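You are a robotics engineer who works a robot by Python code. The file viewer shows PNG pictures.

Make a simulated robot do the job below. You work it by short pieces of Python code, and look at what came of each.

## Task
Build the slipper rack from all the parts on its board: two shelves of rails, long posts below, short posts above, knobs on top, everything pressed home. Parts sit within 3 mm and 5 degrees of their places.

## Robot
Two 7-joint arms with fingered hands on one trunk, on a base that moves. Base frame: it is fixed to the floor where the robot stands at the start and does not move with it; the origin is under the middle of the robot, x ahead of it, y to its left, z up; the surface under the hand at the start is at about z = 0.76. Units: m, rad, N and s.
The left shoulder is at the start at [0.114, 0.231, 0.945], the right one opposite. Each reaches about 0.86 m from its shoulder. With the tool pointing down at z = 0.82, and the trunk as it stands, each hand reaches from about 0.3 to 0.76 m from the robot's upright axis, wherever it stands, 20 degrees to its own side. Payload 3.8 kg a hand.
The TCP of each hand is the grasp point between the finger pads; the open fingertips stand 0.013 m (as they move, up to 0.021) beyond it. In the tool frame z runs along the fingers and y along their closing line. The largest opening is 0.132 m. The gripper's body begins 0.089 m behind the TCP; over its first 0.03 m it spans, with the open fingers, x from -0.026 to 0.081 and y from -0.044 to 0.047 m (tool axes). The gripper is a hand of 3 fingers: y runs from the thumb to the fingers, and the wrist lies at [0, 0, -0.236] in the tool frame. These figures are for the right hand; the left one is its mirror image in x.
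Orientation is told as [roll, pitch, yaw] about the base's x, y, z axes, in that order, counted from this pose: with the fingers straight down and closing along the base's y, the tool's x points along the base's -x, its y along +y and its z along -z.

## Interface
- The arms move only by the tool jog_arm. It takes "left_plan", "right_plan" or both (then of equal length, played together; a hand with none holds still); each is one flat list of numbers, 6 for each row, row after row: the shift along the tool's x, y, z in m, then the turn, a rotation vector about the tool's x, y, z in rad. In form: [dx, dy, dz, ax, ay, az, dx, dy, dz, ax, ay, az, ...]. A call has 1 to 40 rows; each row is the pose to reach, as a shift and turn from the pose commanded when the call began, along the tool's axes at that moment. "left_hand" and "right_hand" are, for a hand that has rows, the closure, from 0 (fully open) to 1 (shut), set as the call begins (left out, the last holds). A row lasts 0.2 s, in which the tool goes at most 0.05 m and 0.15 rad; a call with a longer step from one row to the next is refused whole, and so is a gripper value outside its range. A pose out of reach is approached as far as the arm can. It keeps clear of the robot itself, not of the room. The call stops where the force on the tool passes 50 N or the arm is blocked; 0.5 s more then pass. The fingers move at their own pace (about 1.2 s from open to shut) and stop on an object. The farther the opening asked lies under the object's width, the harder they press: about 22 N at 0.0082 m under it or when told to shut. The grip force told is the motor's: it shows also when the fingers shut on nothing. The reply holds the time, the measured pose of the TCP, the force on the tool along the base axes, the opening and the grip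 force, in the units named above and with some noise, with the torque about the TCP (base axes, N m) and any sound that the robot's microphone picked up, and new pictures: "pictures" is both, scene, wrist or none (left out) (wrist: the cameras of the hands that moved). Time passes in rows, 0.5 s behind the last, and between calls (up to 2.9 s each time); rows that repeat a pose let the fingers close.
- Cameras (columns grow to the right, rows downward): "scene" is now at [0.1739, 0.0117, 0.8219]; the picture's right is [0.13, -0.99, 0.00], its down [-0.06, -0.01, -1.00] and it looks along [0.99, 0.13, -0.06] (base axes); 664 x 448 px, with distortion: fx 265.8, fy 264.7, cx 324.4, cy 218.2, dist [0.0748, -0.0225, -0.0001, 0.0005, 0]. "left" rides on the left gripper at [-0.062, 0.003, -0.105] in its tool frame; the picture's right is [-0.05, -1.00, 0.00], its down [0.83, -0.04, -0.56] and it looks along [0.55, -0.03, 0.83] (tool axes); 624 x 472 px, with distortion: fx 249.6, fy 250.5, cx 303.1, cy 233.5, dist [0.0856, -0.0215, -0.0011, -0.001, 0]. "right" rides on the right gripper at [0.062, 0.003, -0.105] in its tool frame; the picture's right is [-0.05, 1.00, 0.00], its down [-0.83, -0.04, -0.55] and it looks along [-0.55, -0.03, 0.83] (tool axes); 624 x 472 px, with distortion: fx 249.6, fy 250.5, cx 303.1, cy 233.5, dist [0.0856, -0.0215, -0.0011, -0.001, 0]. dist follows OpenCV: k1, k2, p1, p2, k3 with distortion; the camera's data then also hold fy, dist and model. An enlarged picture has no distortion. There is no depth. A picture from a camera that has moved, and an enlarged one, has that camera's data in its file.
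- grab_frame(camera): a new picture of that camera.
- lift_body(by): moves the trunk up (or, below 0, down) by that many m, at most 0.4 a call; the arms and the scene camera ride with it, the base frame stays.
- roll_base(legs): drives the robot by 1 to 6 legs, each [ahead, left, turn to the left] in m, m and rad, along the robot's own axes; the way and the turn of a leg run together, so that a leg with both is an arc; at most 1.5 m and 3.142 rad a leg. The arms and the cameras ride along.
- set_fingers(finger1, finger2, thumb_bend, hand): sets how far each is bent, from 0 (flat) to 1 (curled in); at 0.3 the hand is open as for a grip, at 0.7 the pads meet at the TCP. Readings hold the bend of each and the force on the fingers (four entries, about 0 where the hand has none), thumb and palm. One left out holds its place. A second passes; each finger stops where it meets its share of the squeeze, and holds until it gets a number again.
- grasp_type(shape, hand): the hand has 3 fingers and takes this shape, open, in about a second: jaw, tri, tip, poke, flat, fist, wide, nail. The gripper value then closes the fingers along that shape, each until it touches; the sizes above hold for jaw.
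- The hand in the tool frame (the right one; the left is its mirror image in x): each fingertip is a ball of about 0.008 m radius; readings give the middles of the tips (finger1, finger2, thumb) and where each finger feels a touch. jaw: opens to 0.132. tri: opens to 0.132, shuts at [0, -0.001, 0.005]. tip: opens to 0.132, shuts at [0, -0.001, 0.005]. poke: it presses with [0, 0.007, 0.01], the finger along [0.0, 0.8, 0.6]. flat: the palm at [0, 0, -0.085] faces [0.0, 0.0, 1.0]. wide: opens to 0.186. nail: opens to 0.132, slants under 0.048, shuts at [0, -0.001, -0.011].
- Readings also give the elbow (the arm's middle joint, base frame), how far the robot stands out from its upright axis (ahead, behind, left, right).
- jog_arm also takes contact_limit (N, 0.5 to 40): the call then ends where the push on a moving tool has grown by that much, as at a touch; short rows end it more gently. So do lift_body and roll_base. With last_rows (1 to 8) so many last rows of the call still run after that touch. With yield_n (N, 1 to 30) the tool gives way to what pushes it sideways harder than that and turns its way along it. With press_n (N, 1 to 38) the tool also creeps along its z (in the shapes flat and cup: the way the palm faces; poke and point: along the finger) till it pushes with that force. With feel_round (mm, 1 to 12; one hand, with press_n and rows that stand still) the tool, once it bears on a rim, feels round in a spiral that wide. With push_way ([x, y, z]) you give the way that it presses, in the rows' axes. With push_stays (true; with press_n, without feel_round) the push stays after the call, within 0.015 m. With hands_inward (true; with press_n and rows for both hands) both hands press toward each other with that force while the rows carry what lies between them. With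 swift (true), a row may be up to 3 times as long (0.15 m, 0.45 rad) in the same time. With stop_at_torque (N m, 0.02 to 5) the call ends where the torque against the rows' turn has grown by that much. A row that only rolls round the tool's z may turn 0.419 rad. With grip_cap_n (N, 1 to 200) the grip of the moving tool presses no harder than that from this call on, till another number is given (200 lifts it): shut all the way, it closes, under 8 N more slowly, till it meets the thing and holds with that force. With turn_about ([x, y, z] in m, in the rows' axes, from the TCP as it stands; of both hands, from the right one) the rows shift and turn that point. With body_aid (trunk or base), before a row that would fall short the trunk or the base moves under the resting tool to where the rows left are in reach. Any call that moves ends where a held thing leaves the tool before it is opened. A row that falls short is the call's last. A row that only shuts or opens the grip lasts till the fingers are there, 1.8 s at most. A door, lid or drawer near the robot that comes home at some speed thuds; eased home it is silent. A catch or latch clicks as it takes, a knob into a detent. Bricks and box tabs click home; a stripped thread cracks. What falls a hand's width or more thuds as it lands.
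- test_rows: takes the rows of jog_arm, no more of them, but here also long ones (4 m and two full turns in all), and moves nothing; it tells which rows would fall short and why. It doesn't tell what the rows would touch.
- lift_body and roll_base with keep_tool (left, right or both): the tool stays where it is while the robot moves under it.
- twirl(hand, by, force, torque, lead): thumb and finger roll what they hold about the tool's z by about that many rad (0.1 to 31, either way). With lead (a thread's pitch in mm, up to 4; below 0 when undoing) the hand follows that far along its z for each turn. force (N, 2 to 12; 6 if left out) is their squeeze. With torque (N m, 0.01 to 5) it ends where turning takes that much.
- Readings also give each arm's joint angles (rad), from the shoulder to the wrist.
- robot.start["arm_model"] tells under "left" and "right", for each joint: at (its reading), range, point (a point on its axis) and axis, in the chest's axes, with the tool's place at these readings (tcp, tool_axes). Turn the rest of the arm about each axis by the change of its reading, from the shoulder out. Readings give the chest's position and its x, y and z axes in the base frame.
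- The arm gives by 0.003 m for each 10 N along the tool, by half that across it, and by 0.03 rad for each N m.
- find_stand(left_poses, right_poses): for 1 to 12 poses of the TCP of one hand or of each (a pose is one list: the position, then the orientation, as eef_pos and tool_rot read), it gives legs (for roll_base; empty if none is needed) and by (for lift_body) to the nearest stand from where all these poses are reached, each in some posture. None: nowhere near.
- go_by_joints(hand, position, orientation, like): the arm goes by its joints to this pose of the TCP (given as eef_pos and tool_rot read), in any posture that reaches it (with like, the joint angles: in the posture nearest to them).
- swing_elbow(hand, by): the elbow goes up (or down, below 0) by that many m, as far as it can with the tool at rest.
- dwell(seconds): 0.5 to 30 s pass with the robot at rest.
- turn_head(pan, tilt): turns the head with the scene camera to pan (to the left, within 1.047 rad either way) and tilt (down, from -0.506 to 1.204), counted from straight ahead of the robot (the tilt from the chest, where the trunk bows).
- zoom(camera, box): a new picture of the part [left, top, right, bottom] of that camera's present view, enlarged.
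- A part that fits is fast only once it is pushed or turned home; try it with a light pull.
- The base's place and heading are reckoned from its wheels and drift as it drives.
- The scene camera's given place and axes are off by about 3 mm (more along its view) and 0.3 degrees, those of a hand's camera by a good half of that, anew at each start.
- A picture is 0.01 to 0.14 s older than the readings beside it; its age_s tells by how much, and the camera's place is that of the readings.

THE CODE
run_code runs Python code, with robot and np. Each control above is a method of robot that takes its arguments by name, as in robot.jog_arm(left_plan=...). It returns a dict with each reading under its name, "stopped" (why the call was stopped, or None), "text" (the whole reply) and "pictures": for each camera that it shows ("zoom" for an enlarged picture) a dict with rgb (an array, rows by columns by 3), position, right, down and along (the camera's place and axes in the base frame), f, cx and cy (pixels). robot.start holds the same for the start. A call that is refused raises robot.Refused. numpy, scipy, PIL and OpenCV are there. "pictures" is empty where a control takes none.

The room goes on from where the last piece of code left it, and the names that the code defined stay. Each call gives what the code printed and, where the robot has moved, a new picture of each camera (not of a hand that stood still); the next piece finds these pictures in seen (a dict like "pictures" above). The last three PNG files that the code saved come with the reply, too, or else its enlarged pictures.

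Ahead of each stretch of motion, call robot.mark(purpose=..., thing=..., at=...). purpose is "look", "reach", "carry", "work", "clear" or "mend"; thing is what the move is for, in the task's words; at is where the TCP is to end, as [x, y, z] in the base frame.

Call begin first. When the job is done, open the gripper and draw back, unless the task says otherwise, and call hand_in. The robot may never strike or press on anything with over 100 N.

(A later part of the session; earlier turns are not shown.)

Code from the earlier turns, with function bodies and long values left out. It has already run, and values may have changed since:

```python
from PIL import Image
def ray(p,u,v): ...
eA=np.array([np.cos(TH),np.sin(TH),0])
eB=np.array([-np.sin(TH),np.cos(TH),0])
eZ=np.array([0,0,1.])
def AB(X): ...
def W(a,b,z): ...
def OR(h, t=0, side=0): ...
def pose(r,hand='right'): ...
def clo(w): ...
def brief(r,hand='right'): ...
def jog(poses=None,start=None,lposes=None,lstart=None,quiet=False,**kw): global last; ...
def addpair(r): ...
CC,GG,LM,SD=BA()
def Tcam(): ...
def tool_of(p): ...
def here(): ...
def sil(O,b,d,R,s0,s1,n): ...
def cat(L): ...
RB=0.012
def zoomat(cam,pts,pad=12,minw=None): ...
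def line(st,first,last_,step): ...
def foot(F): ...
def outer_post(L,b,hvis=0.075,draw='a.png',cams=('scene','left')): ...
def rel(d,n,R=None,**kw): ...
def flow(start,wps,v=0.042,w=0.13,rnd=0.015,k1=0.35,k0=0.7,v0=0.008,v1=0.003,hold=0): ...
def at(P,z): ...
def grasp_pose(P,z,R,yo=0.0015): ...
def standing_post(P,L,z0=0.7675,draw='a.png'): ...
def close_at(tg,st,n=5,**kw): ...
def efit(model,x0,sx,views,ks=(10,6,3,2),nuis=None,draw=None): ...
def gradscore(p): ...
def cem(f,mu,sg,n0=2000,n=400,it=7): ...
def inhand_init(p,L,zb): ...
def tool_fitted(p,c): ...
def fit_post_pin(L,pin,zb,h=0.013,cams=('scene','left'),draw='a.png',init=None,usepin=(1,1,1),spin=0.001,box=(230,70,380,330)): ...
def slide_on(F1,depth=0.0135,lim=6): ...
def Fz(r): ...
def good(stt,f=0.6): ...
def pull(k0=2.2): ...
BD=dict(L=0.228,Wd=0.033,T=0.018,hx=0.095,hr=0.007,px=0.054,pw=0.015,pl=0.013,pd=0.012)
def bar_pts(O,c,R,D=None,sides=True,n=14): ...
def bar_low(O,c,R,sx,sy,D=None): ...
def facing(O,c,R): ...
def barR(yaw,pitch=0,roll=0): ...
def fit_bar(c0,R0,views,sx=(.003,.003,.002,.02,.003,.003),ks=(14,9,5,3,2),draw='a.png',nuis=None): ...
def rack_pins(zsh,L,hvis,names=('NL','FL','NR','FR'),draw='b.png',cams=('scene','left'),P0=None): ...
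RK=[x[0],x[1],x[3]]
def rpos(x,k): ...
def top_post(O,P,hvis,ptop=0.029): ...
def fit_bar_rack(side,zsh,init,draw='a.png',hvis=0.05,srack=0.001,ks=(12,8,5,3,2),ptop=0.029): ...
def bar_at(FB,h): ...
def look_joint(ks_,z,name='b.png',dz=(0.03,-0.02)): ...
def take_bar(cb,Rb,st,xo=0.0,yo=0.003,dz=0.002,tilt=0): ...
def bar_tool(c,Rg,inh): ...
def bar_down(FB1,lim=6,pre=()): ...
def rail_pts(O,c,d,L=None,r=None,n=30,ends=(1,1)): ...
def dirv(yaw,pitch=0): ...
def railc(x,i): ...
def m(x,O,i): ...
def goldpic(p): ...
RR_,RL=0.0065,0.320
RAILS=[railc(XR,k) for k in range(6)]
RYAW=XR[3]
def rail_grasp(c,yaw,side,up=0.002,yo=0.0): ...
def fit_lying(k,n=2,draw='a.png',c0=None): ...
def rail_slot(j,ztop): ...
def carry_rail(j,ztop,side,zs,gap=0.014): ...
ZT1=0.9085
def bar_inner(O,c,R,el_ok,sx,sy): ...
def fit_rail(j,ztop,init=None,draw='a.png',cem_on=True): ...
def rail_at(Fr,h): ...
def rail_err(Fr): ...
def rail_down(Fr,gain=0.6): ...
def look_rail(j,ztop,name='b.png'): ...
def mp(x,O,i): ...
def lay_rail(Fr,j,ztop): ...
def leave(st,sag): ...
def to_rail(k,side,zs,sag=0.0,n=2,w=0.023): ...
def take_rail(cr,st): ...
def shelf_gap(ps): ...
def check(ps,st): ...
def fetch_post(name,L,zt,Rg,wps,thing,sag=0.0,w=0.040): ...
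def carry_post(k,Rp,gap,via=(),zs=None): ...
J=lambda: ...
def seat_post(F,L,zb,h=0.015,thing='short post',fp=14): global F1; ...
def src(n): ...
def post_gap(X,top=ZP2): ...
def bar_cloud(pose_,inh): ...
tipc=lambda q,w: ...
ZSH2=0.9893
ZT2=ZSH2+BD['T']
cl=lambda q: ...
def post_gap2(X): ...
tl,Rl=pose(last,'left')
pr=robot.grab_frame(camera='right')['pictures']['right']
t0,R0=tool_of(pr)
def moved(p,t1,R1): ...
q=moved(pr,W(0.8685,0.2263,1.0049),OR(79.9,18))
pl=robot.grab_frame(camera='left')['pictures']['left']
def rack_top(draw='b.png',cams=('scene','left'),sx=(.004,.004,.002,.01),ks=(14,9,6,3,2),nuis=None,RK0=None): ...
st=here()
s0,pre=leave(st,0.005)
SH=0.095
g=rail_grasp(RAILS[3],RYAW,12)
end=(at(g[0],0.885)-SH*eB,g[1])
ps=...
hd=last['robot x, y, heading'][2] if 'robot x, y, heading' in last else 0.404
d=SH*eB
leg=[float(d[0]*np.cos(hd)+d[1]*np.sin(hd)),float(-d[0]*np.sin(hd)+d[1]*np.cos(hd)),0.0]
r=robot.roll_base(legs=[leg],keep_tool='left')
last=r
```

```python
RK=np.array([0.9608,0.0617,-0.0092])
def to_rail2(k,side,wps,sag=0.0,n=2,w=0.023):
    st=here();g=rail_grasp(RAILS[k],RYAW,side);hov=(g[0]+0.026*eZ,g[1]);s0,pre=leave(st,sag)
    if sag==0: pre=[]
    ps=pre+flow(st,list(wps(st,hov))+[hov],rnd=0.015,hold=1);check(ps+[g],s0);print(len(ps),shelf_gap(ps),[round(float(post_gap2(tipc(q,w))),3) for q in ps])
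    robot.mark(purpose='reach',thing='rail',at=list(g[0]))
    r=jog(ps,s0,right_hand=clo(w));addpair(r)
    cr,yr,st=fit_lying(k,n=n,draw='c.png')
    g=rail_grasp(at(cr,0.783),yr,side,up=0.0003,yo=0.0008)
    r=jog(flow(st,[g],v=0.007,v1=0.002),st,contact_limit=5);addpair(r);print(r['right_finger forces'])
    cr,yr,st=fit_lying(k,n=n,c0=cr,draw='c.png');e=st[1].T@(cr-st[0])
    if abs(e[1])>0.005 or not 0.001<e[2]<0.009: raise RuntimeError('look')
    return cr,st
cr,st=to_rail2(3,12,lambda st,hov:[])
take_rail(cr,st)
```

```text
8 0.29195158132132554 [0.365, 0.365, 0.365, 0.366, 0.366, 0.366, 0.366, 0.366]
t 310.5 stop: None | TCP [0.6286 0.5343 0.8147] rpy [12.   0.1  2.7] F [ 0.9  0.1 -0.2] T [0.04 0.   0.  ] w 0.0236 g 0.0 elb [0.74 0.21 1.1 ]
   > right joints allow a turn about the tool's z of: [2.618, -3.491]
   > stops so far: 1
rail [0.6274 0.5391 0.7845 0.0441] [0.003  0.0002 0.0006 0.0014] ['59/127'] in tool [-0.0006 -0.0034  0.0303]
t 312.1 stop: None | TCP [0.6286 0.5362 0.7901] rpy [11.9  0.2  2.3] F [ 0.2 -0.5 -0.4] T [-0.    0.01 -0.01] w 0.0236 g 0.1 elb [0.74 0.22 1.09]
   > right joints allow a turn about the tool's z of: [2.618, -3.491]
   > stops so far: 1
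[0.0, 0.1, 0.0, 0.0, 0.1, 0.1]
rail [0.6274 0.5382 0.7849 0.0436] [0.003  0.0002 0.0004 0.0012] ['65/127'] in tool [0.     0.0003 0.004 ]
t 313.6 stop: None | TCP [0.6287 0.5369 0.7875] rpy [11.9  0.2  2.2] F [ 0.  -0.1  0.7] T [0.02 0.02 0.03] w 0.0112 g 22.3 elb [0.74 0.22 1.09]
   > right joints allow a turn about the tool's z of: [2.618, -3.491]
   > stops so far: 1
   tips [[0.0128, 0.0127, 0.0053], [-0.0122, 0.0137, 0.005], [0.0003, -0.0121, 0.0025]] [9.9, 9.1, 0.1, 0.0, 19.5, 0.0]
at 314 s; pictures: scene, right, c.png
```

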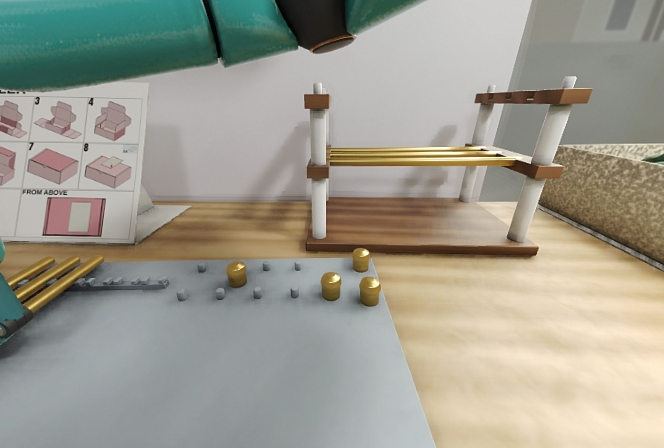

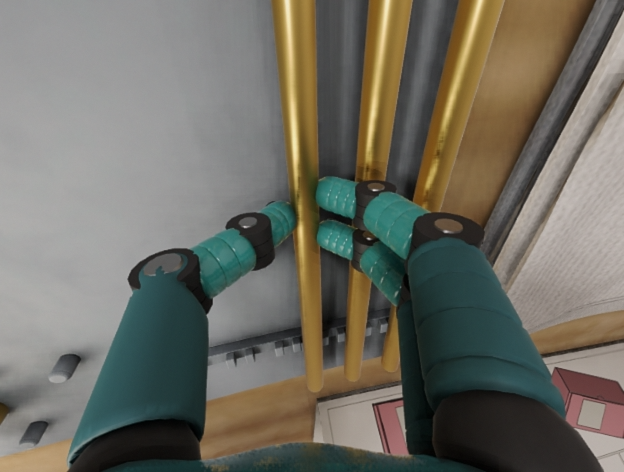

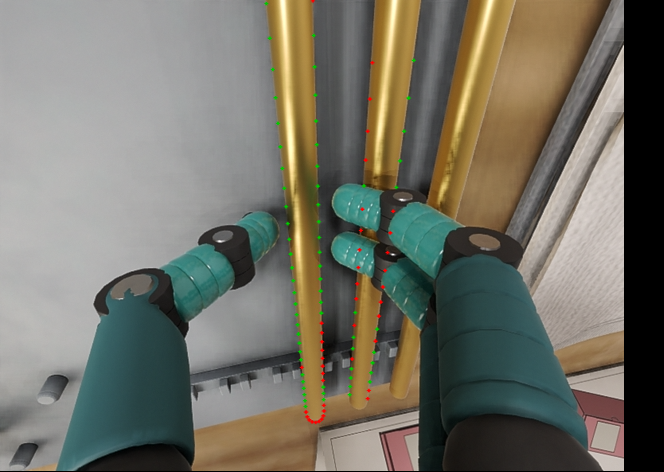

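```python
def rack_gap(X,knobs=()):
    g=post_gap2(X);c=rpos(np.r_[RK[0],RK[1],0,RK[2]],(0,0));Y=AB(X-c)
    for s_ in(1,-1):
        d=np.maximum(np.abs(Y-[0,s_*0.165,ZSH2+0.0088])-[0.117,0.019,0.0088],0);g=min(g,np.linalg.norm(d,axis=1).min())
    for k in knobs:
        P=rpos(np.r_[RK[0],RK[1],0,RK[2]],k);d=np.linalg.norm((X-P)[:,:2],axis=1);g=min(g,np.hypot(np.maximum(d-0.013,0),np.maximum(X[:,2]-1.041,0)).min())
    return g
def rail_cloud(q): return np.array([q[0]+q[1]@np.array([x,0,0.0045]) for x in np.linspace(-.16,.16,41)])
def carry_rail2(j,side=12,gap=0.010,go=True):
    st=here();c=rail_slot(j,ZT2);Rp=OR(np.degrees(RK[2])-90,0,side);a=AB(st[0])
    tg=(at(c,ZT2+RR_+gap)-Rp@np.array([0,0.0005,0.005]),Rp)
    wps=[(at(st[0],0.865),st[1]),(W(0.66,a[1]-0.08,0.985),OR(-22,0,side)),(W(0.715,0.30,1.058),OR(-60,0,side)),(W(0.80,0.125,1.058),OR(-86,0,side)),(at(tg[0],1.054)-0.012*eA,Rp),tg]
    if j<0: wps[3]=(W(0.79,0.125,1.058),OR(-86,0,side))
    ps=flow(st,wps,hold=1,rnd=0.014);check(ps,st)
    g=[round(float(rack_gap(rail_cloud(q))-RR_),3) for q in ps];hd_=W(0.452,0.209,1.003)
    print(len(ps),'shelf',shelf_gap(ps),'rack',g,'head',min(np.linalg.norm(rail_cloud(q)-hd_,axis=1).min() for q in ps))
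    assert min(g[:-5])>0.015
    if not go: return
    robot.mark(purpose='carry',thing='rail',at=list(c+0.005*eZ))
    r=jog(ps,st);addpair(r);print(r['right_fingertips'],r['right_finger forces'])
carry_rail2(1)
Fr=fit_rail(1,ZT2)
```

```text
Traceback (most recent call last):
  File "code115", line 21, in <module>
    carry_rail2(1)
    ~~~~~~~~~~~^^^
  File "code115", line 14, in carry_rail2
    ps=flow(st,wps,hold=1,rnd=0.014);check(ps,st)
                                     ~~~~~^^^^^^^
  File "code82", line 12, in check
    if g<0.014: raise RuntimeError('shelf gap %.3f'%g)
                ^^^^^^^^^^^^^^^^^^^^^^^^^^^^^^^^^^^^^^
RuntimeError: shelf gap 0.009
at 314 s; pictures: scene
```

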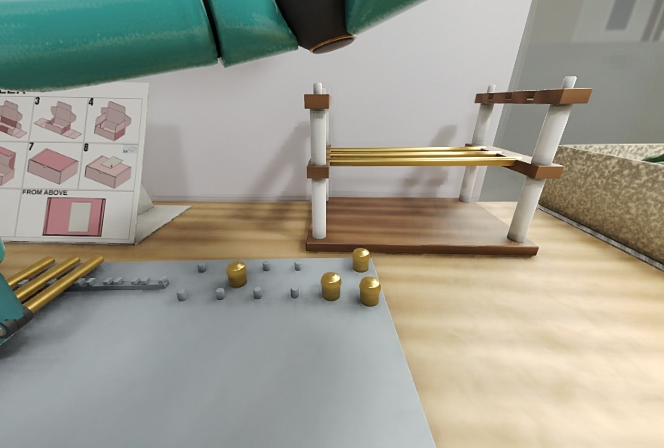

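```python
def carry_rail2(j,side=12,gap=0.010,go=True):
    st=here();c=rail_slot(j,ZT2);Rp=OR(np.degrees(RK[2])-90,0,side);a=AB(st[0])
    tg=(at(c,ZT2+RR_+gap)-Rp@np.array([0,0.0005,0.005]),Rp)
    wps=[(at(st[0],0.865),st[1]),(W(0.66,a[1]-0.08,0.985),OR(-22,0,side)),(W(0.71,0.29,1.058),OR(-60,0,side)),(W(0.79,0.11,1.058),OR(-86,0,side)),(W(0.875,0.063,1.054),Rp)]
    if j>=0: wps+=[(at(tg[0],1.043)-0.02*eA,Rp)]
    else: wps[-1]=(at(tg[0],1.054)-0.008*eA,Rp)
    ps=flow(st,wps+[tg],hold=1,rnd=0.014);check(ps,st)
    g=[round(float(rack_gap(rail_cloud(q))-RR_),3) for q in ps];hd_=W(0.452,0.209,1.003)
    print(len(ps),'shelf',shelf_gap(ps),'rack',g,'head',min(np.linalg.norm(rail_cloud(q)-hd_,axis=1).min() for q in ps))
    assert min(g[:-6])>0.015
    if not go: return
    robot.mark(purpose='carry',thing='rail',at=list(c+0.005*eZ))
    r=jog(ps,st);addpair(r);print(r['right_fingertips'],r['right_finger forces'])
carry_rail2(1)
Fr=fit_rail(1,ZT2)
```

```text
28 shelf 0.024648307669632046 rack [0.308, 0.308, 0.308, 0.297, 0.256, 0.21, 0.163, 0.113, 0.066, 0.036, 0.044, 0.069, 0.089, 0.096, 0.094, 0.085, 0.064, 0.041, 0.022, 0.033, 0.03, 0.027, 0.022, 0.018, 0.013, 0.011, 0.01, 0.01] head 0.269077487599386
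t 319.3 stop: None | TCP [1.0178 0.0611 1.0264] rpy [ 12.    0.1 -90.5] F [ 0.1 -0.3 -0.4] T [ 0.02 -0.02  0.01] w 0.0101 g 21.7 elb [ 0.76 -0.15  1.23]
   > right joints allow a turn about the tool's z of: [2.094, -3.84]
   > stops so far: 1
[[0.0128, 0.0127, 0.0053], [-0.0122, 0.0137, 0.005], [0.0003, -0.0121, 0.0025]] [9.4, 9.4, 0.0, 0.1, 19.3, 0.0]
end-pocket mm: left [ 2.96  0.96 18.22] right [ 5.72  2.86 19.94] ['96/163', '37/58', '76/114', '123/129', '142/153'] room 1.91 hand err [ 0.2 -0.9  0.8]
at 319 s; pictures: scene, right, a.png
```

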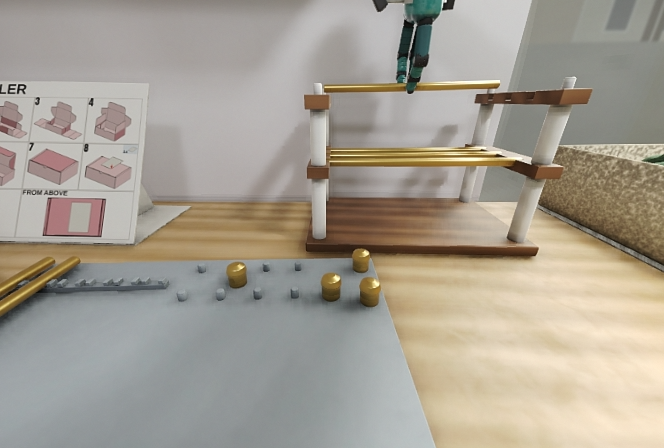

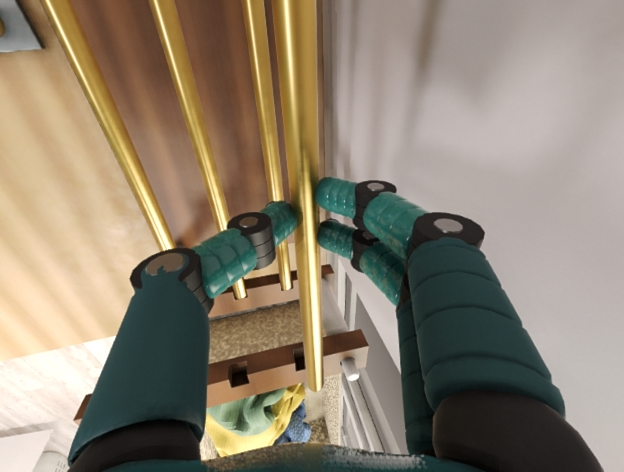

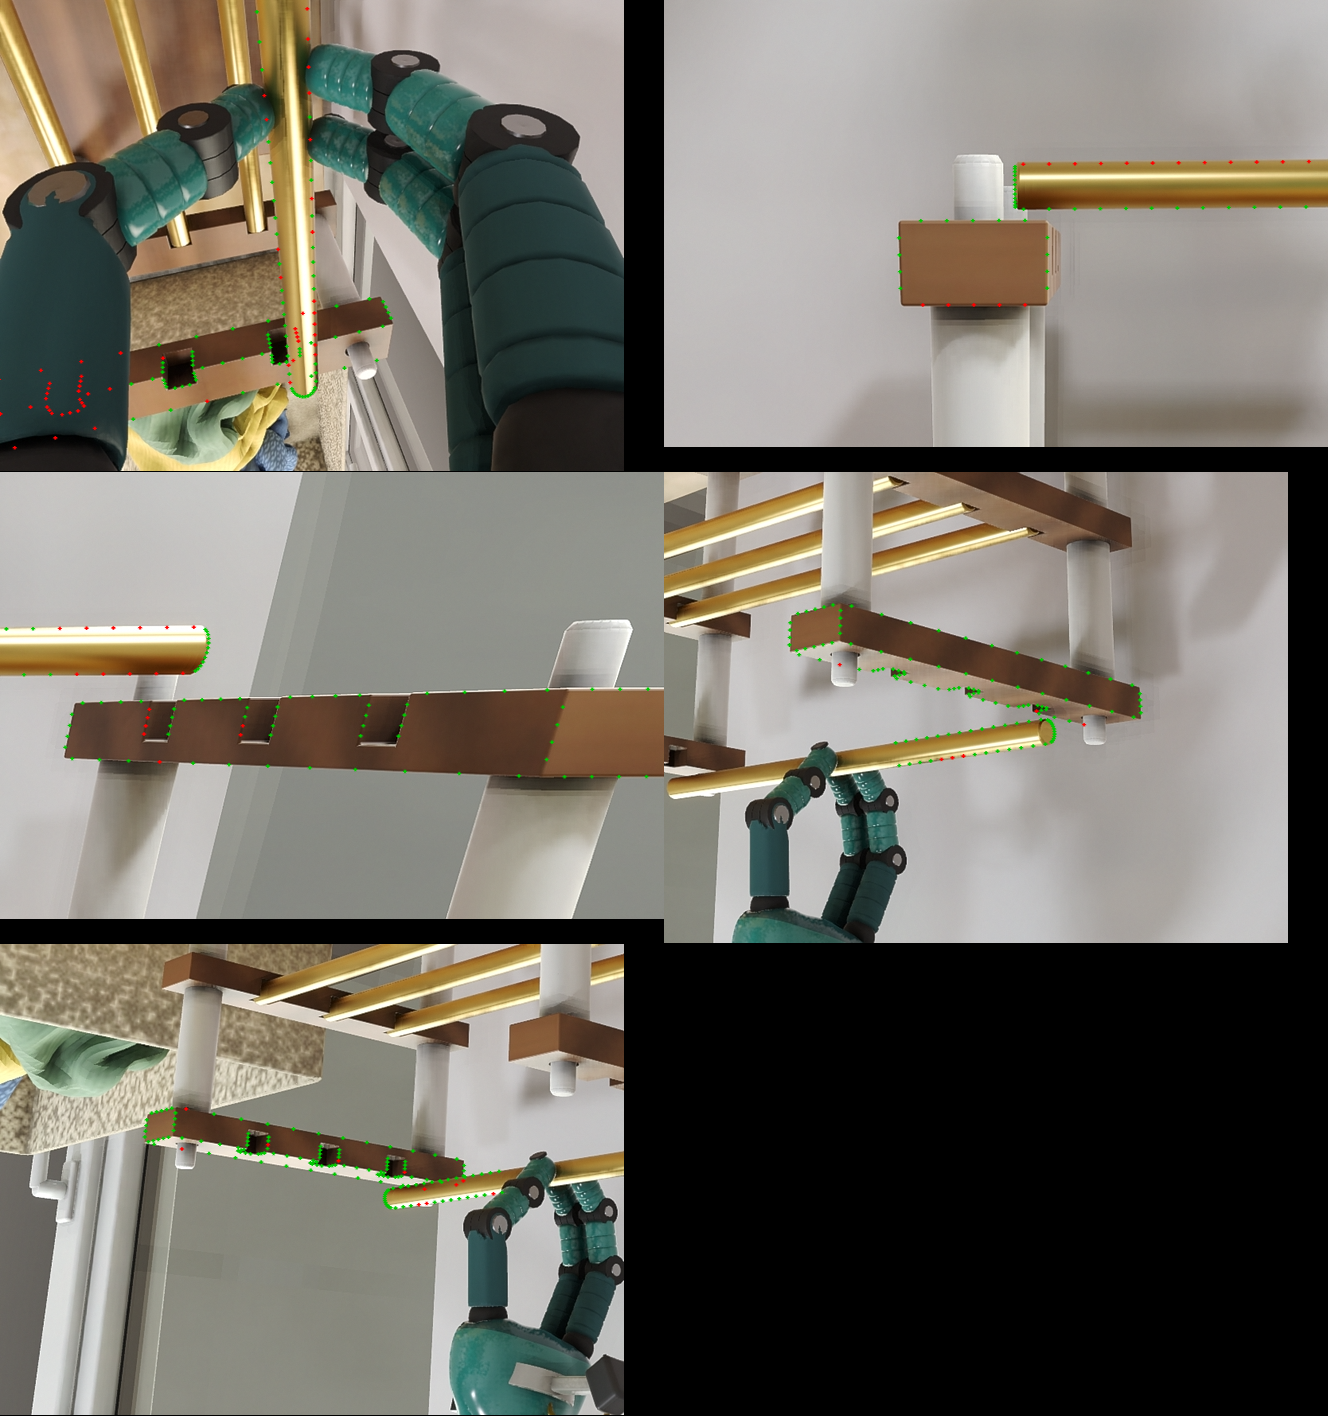

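```python
ok=lay_rail(Fr,1,ZT2);print(ok)
```

```text
t 320.2 stop: None | TCP [1.0126 0.0578 1.0204] rpy [ 12.1   0.6 -90.9] F [ 0.1  0.5 -0.9] T [-0.    0.01 -0.01] w 0.0101 g 22.0 elb [ 0.75 -0.16  1.23]
   > right joints allow a turn about the tool's z of: [2.094, -3.84]
   > stops so far: 1
end-pocket mm: left [-0.94 -2.05 14.23] right [-1.48 -0.19 13.24] ['101/163', '40/58', '83/114', '124/129', '136/153'] room 1.85 hand err [ 1.1 -0.7  1.1]
t 322.1 stop: None | TCP [1.0134 0.0599 1.0081] rpy [ 12.1   0.2 -90.9] F [ 0.  -0.6 -0.7] T [ 0.    0.02 -0.05] w 0.0096 g 21.6 elb [ 0.76 -0.16  1.22]
   > right joints allow a turn about the tool's z of: [2.094, -3.84]
   > stops so far: 1
end-pocket mm: left [-2.7  -1.05  0.58] right [-0.07  1.59  1.08] ['96/163', '26/58', '72/114', '112/129', '132/153'] room 2.66 hand err [ 0.7 -0.7  1.1]
t 323.0 stop: None | TCP [1.0145 0.0615 1.0076] rpy [ 12.4   0.3 -91. ] F [ 1.8 -1.5 13.9] T [ 0.   -0.04 -0.02] w 0.0102 g 21.7 elb [ 0.75 -0.16  1.23]
   > right joints allow a turn about the tool's z of: [1.92, -3.84]
   > stops so far: 1
   mean F [0.3, -0.71, 10.24] moved mm [-1.2  0.1 -1.3] fingers [12.7, 12.3, 0.0, 0.0, 22.0, 0.0]
True
at 323 s; pictures: scene, right, a.png, b.png
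```

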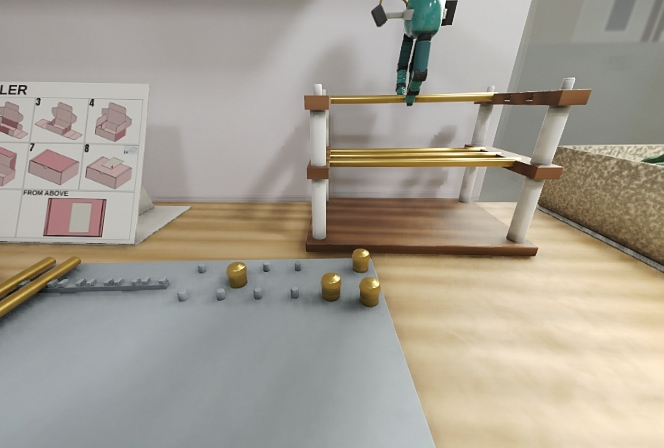

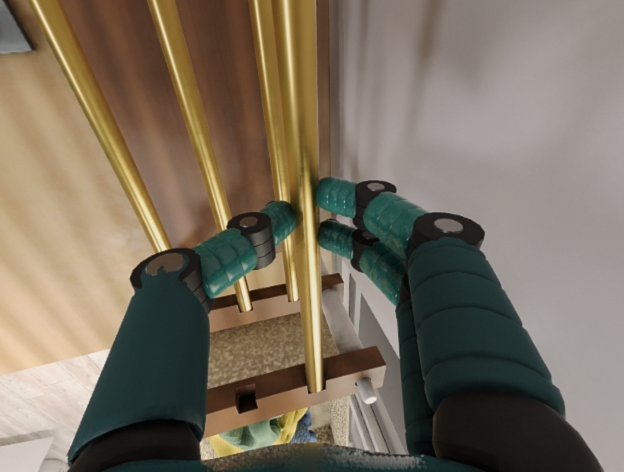

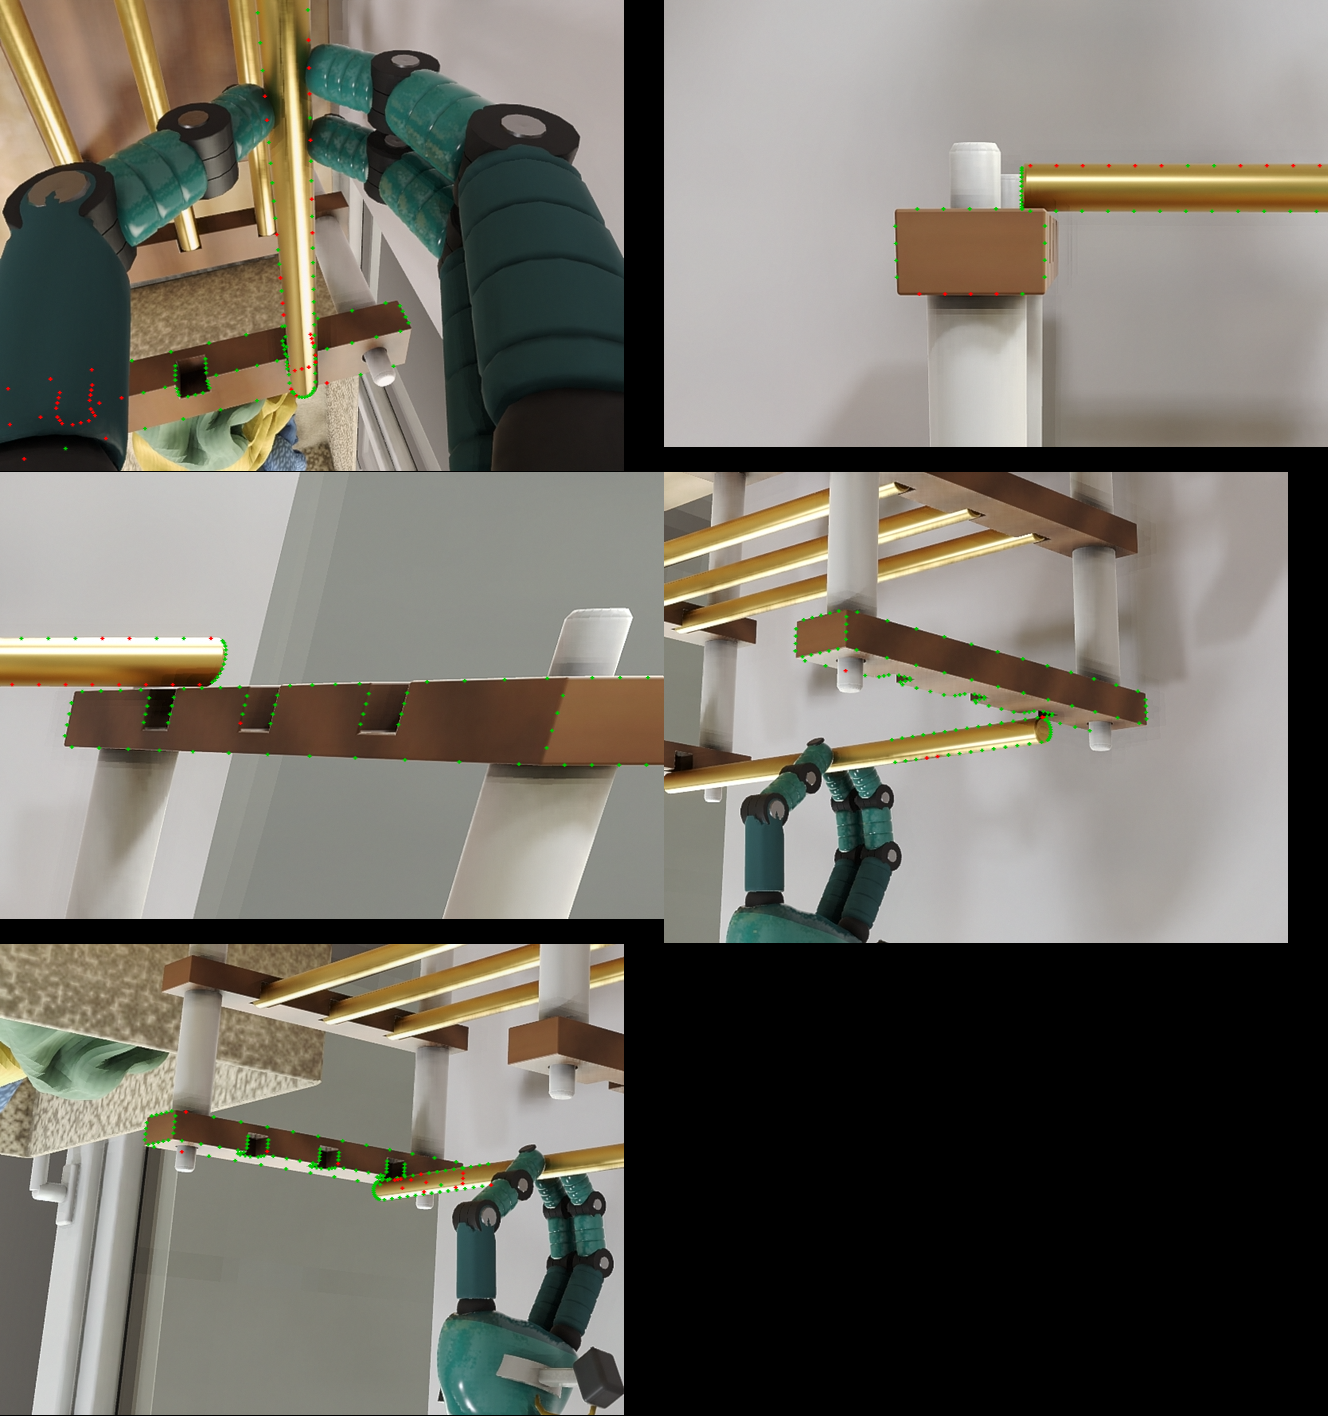

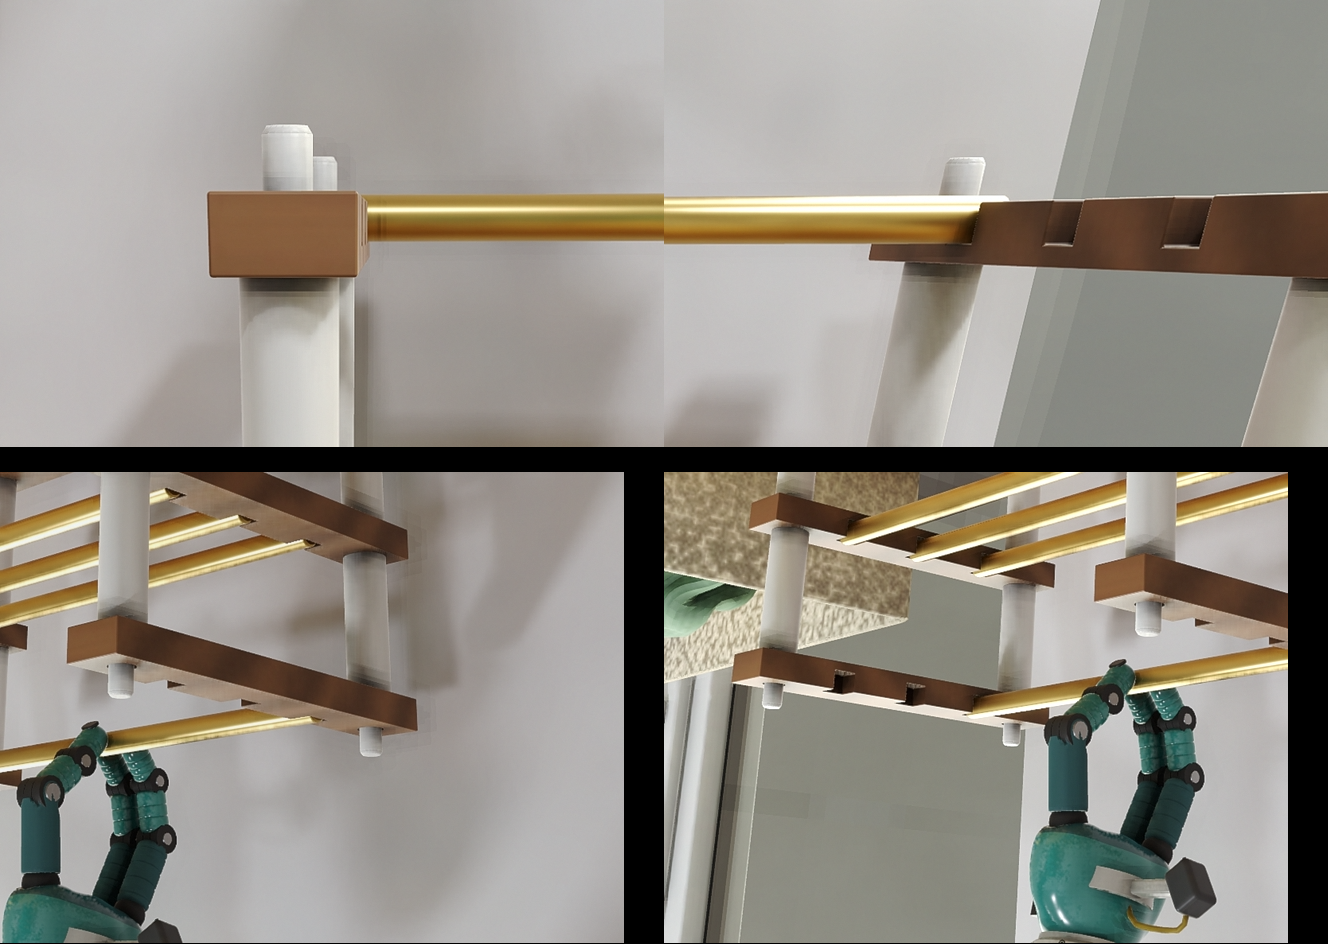

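```python
def out_wps(st,hov):
    a=AB(st[0]);w=[(at(st[0],1.04),st[1])]
    if a[0]>0.93: w.append((W(0.85,0.11,1.042),OR(-78,0,12)))
    return w+[(W(0.715,0.32,1.0),OR(-35,0,12)),(at(hov[0],0.875)+W(0.008,-0.02,0),hov[1])]
cr,st=to_rail2(4,12,out_wps,sag=0.0062)
take_rail(cr,st)
```

```text
28 0.023394583789237457 [0.142, 0.142, 0.143, 0.145, 0.146, 0.15, 0.134, 0.107, 0.079, 0.052, 0.051, 0.06, 0.091, 0.13, 0.168, 0.205, 0.237, 0.269, 0.301, 0.335, 0.367, 0.38, 0.386, 0.39, 0.392, 0.393, 0.393, 0.393]
t 328.7 stop: None | TCP [0.6252 0.5678 0.8179] rpy [12.2  0.7  3. ] F [ 0.9  0.  -0.6] T [0.02 0.01 0.  ] w 0.0225 g 0.0 elb [0.72 0.23 1.1 ]
   > right joints allow a turn about the tool's z of: [2.618, -3.316]
   > stops so far: 1
rail [0.6259 0.5714 0.7843 0.0433] [0.003  0.0002 0.0006 0.0014] ['52/127'] in tool [-0.0015 -0.0026  0.0358]
t 330.4 stop: None | TCP [0.6242 0.5711 0.7871] rpy [11.9 -0.2  2.5] F [-1.9 -0.7  1.5] T [-0.02  0.05  0.01] w 0.0226 g 0.0 elb [0.71 0.24 1.08]
   > right joints allow a turn about the tool's z of: [2.618, -3.316]
   > stops so far: 1
[0.6, 0.0, 0.0, 0.0, 0.7, 0.0]
rail [0.6259 0.5717 0.787  0.0448] [0.003  0.0002 0.0005 0.0011] ['63/127'] in tool [-0.0008  0.001   0.0013]
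t 331.6 stop: None | TCP [0.6257 0.5722 0.7879] rpy [12.  -0.2  2.5] F [-0.6  0.1 -0.3] T [ 0.02 -0.02  0.  ] w 0.0114 g 22.5 elb [0.71 0.24 1.08]
   > right joints allow a turn about the tool's z of: [2.618, -3.316]
   > stops so far: 1
   tips [[0.0121, 0.0112, 0.0043], [-0.0117, 0.0112, 0.0048], [0.0005, -0.014, 0.0025]] [9.8, 9.6, 0.0, 0.1, 19.3, 0.0]
at 332 s; pictures: scene, right, c.png
```

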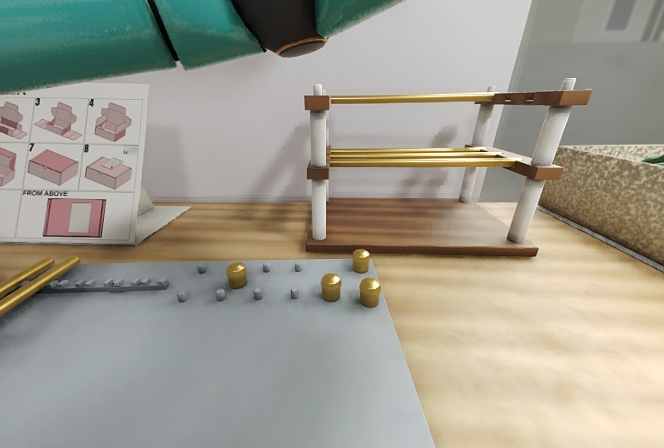

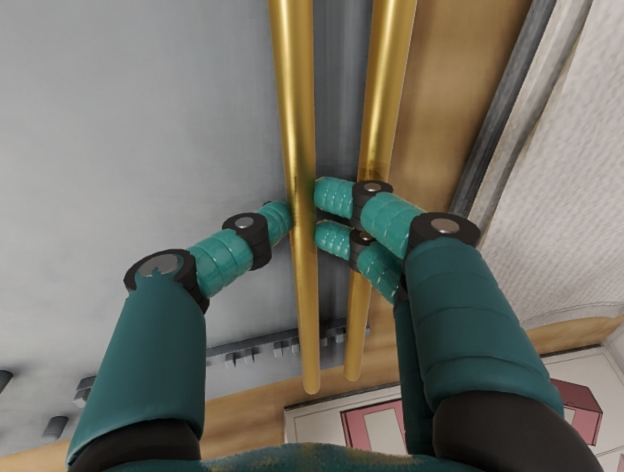

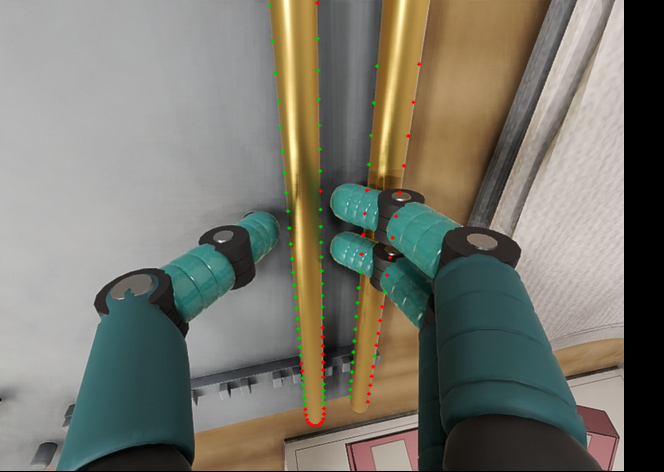

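```python
carry_rail2(0)
Fr=fit_rail(0,ZT2)
```

```text
27 shelf 0.02766219750334154 rack [0.344, 0.344, 0.344, 0.333, 0.292, 0.244, 0.198, 0.144, 0.091, 0.047, 0.043, 0.063, 0.087, 0.095, 0.095, 0.088, 0.069, 0.045, 0.023, 0.029, 0.028, 0.022, 0.017, 0.013, 0.01, 0.01, 0.01] head 0.27088366417791115
t 337.3 stop: None | TCP [0.9572 0.0594 1.0307] rpy [ 11.9  -0.2 -90.7] F [ 0.7 -0.2 -1.4] T [0.02 0.01 0.03] w 0.0113 g 22.0 elb [ 0.74 -0.18  1.23]
   > right joints allow a turn about the tool's z of: [1.92, -4.014]
   > stops so far: 1
[[0.0121, 0.0112, 0.0043], [-0.0117, 0.0112, 0.0048], [0.0002, -0.0127, 0.0031]] [9.9, 9.3, 0.1, 0.1, 19.5, 0.1]
end-pocket mm: left [-3.63 -2.13 23.92] right [-4.18 -0.23 27.09] ['121/163', '40/58', '80/114', '125/129', '123/153'] room 1.88 hand err [ 1.2 -0.7  1.3]
at 337 s; pictures: scene, right, a.png
```

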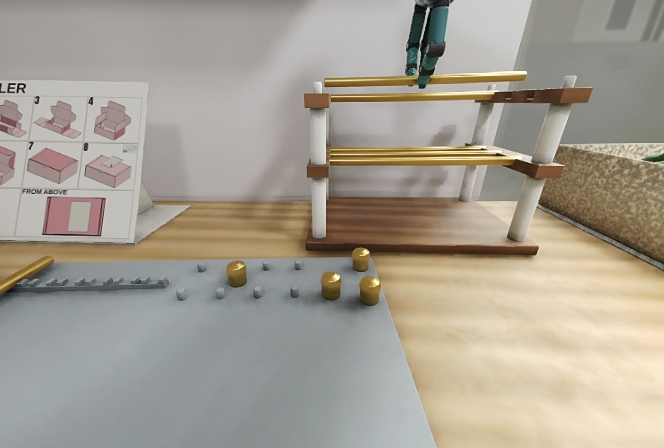

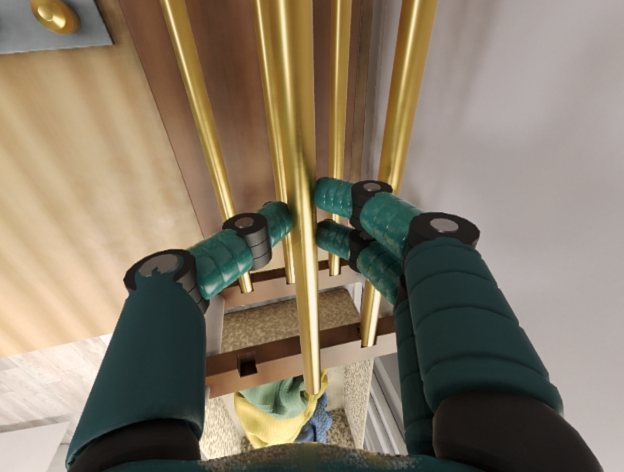

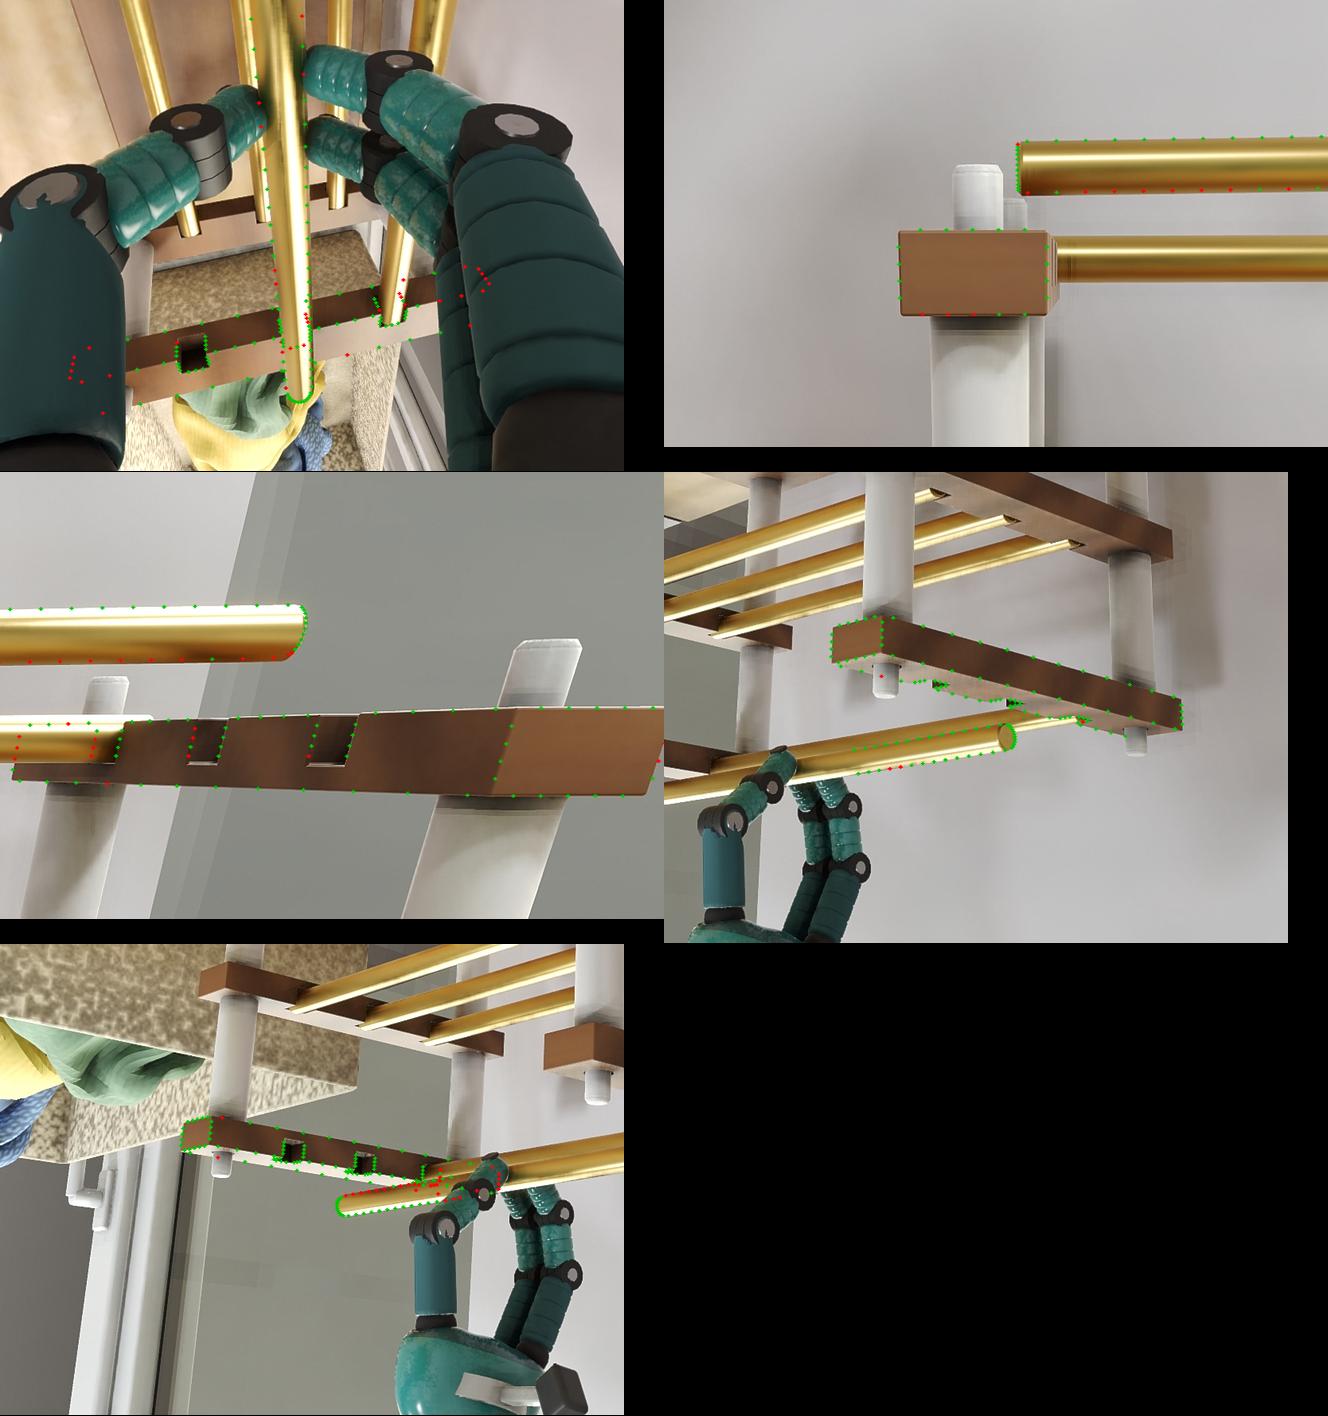

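```python
ok=lay_rail(Fr,0,ZT2);print(ok)
```

```text
t 338.3 stop: None | TCP [0.9613 0.061  1.0187] rpy [ 11.9   0.2 -90.8] F [0.3 0.4 0.1] T [0.03 0.04 0.01] w 0.0114 g 22.0 elb [ 0.74 -0.18  1.23]
   > right joints allow a turn about the tool's z of: [1.92, -4.014]
   > stops so far: 1
end-pocket mm: left [ 0.29 -1.61 14.6 ] right [ 1.23  0.27 13.53] ['111/163', '39/58', '71/114', '121/129', '120/153'] room 1.89 hand err [ 0.3 -1.3  1.5]
t 340.6 stop: stopped in row 8 (right hand): the force on the tool changed by as much as was asked; the commanded pose now lies on the row's line, as far along as the tool got | TCP [0.9601 0.0623 1.0065] rpy [ 11.9   0.2 -90.9] F [-0.2 -0.3  0.5] T [ 0.01  0.01 -0.03] w 0.0115 g 21.7 elb [ 0.74 -0.18  1.23]
   > right joints allow a turn about the tool's z of: [1.92, -4.014]
   > stops so far: 1
   > stopped in row 8 (right hand): the force on the tool changed by as much as was asked; the commanded pose now lies on the row's line, as far along as the tool got
end-pocket mm: left [-0.34 -2.46  1.04] right [-0.24 -0.12  0.28] ['120/163', '25/58', '59/114', '108/129', '106/153'] room 2.34 hand err [ 0.1 -0.1  0.3]
t 341.6 stop: None | TCP [0.9603 0.0617 1.0052] rpy [ 12.2   0.3 -90.8] F [-0.6 -2.1 11.5] T [-0.02 -0.05 -0.01] w 0.0123 g 21.9 elb [ 0.74 -0.18  1.23]
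   > right joints allow a turn about the tool's z of: [1.92, -4.014]
   > stops so far: 1
   mean F [0.05, -0.75, 9.19] moved mm [ 0.6  1.2 -1. ] fingers [12.3, 11.6, 0.0, 0.0, 21.8, 0.0]
True
at 342 s; pictures: scene, right, a.png, b.png
```

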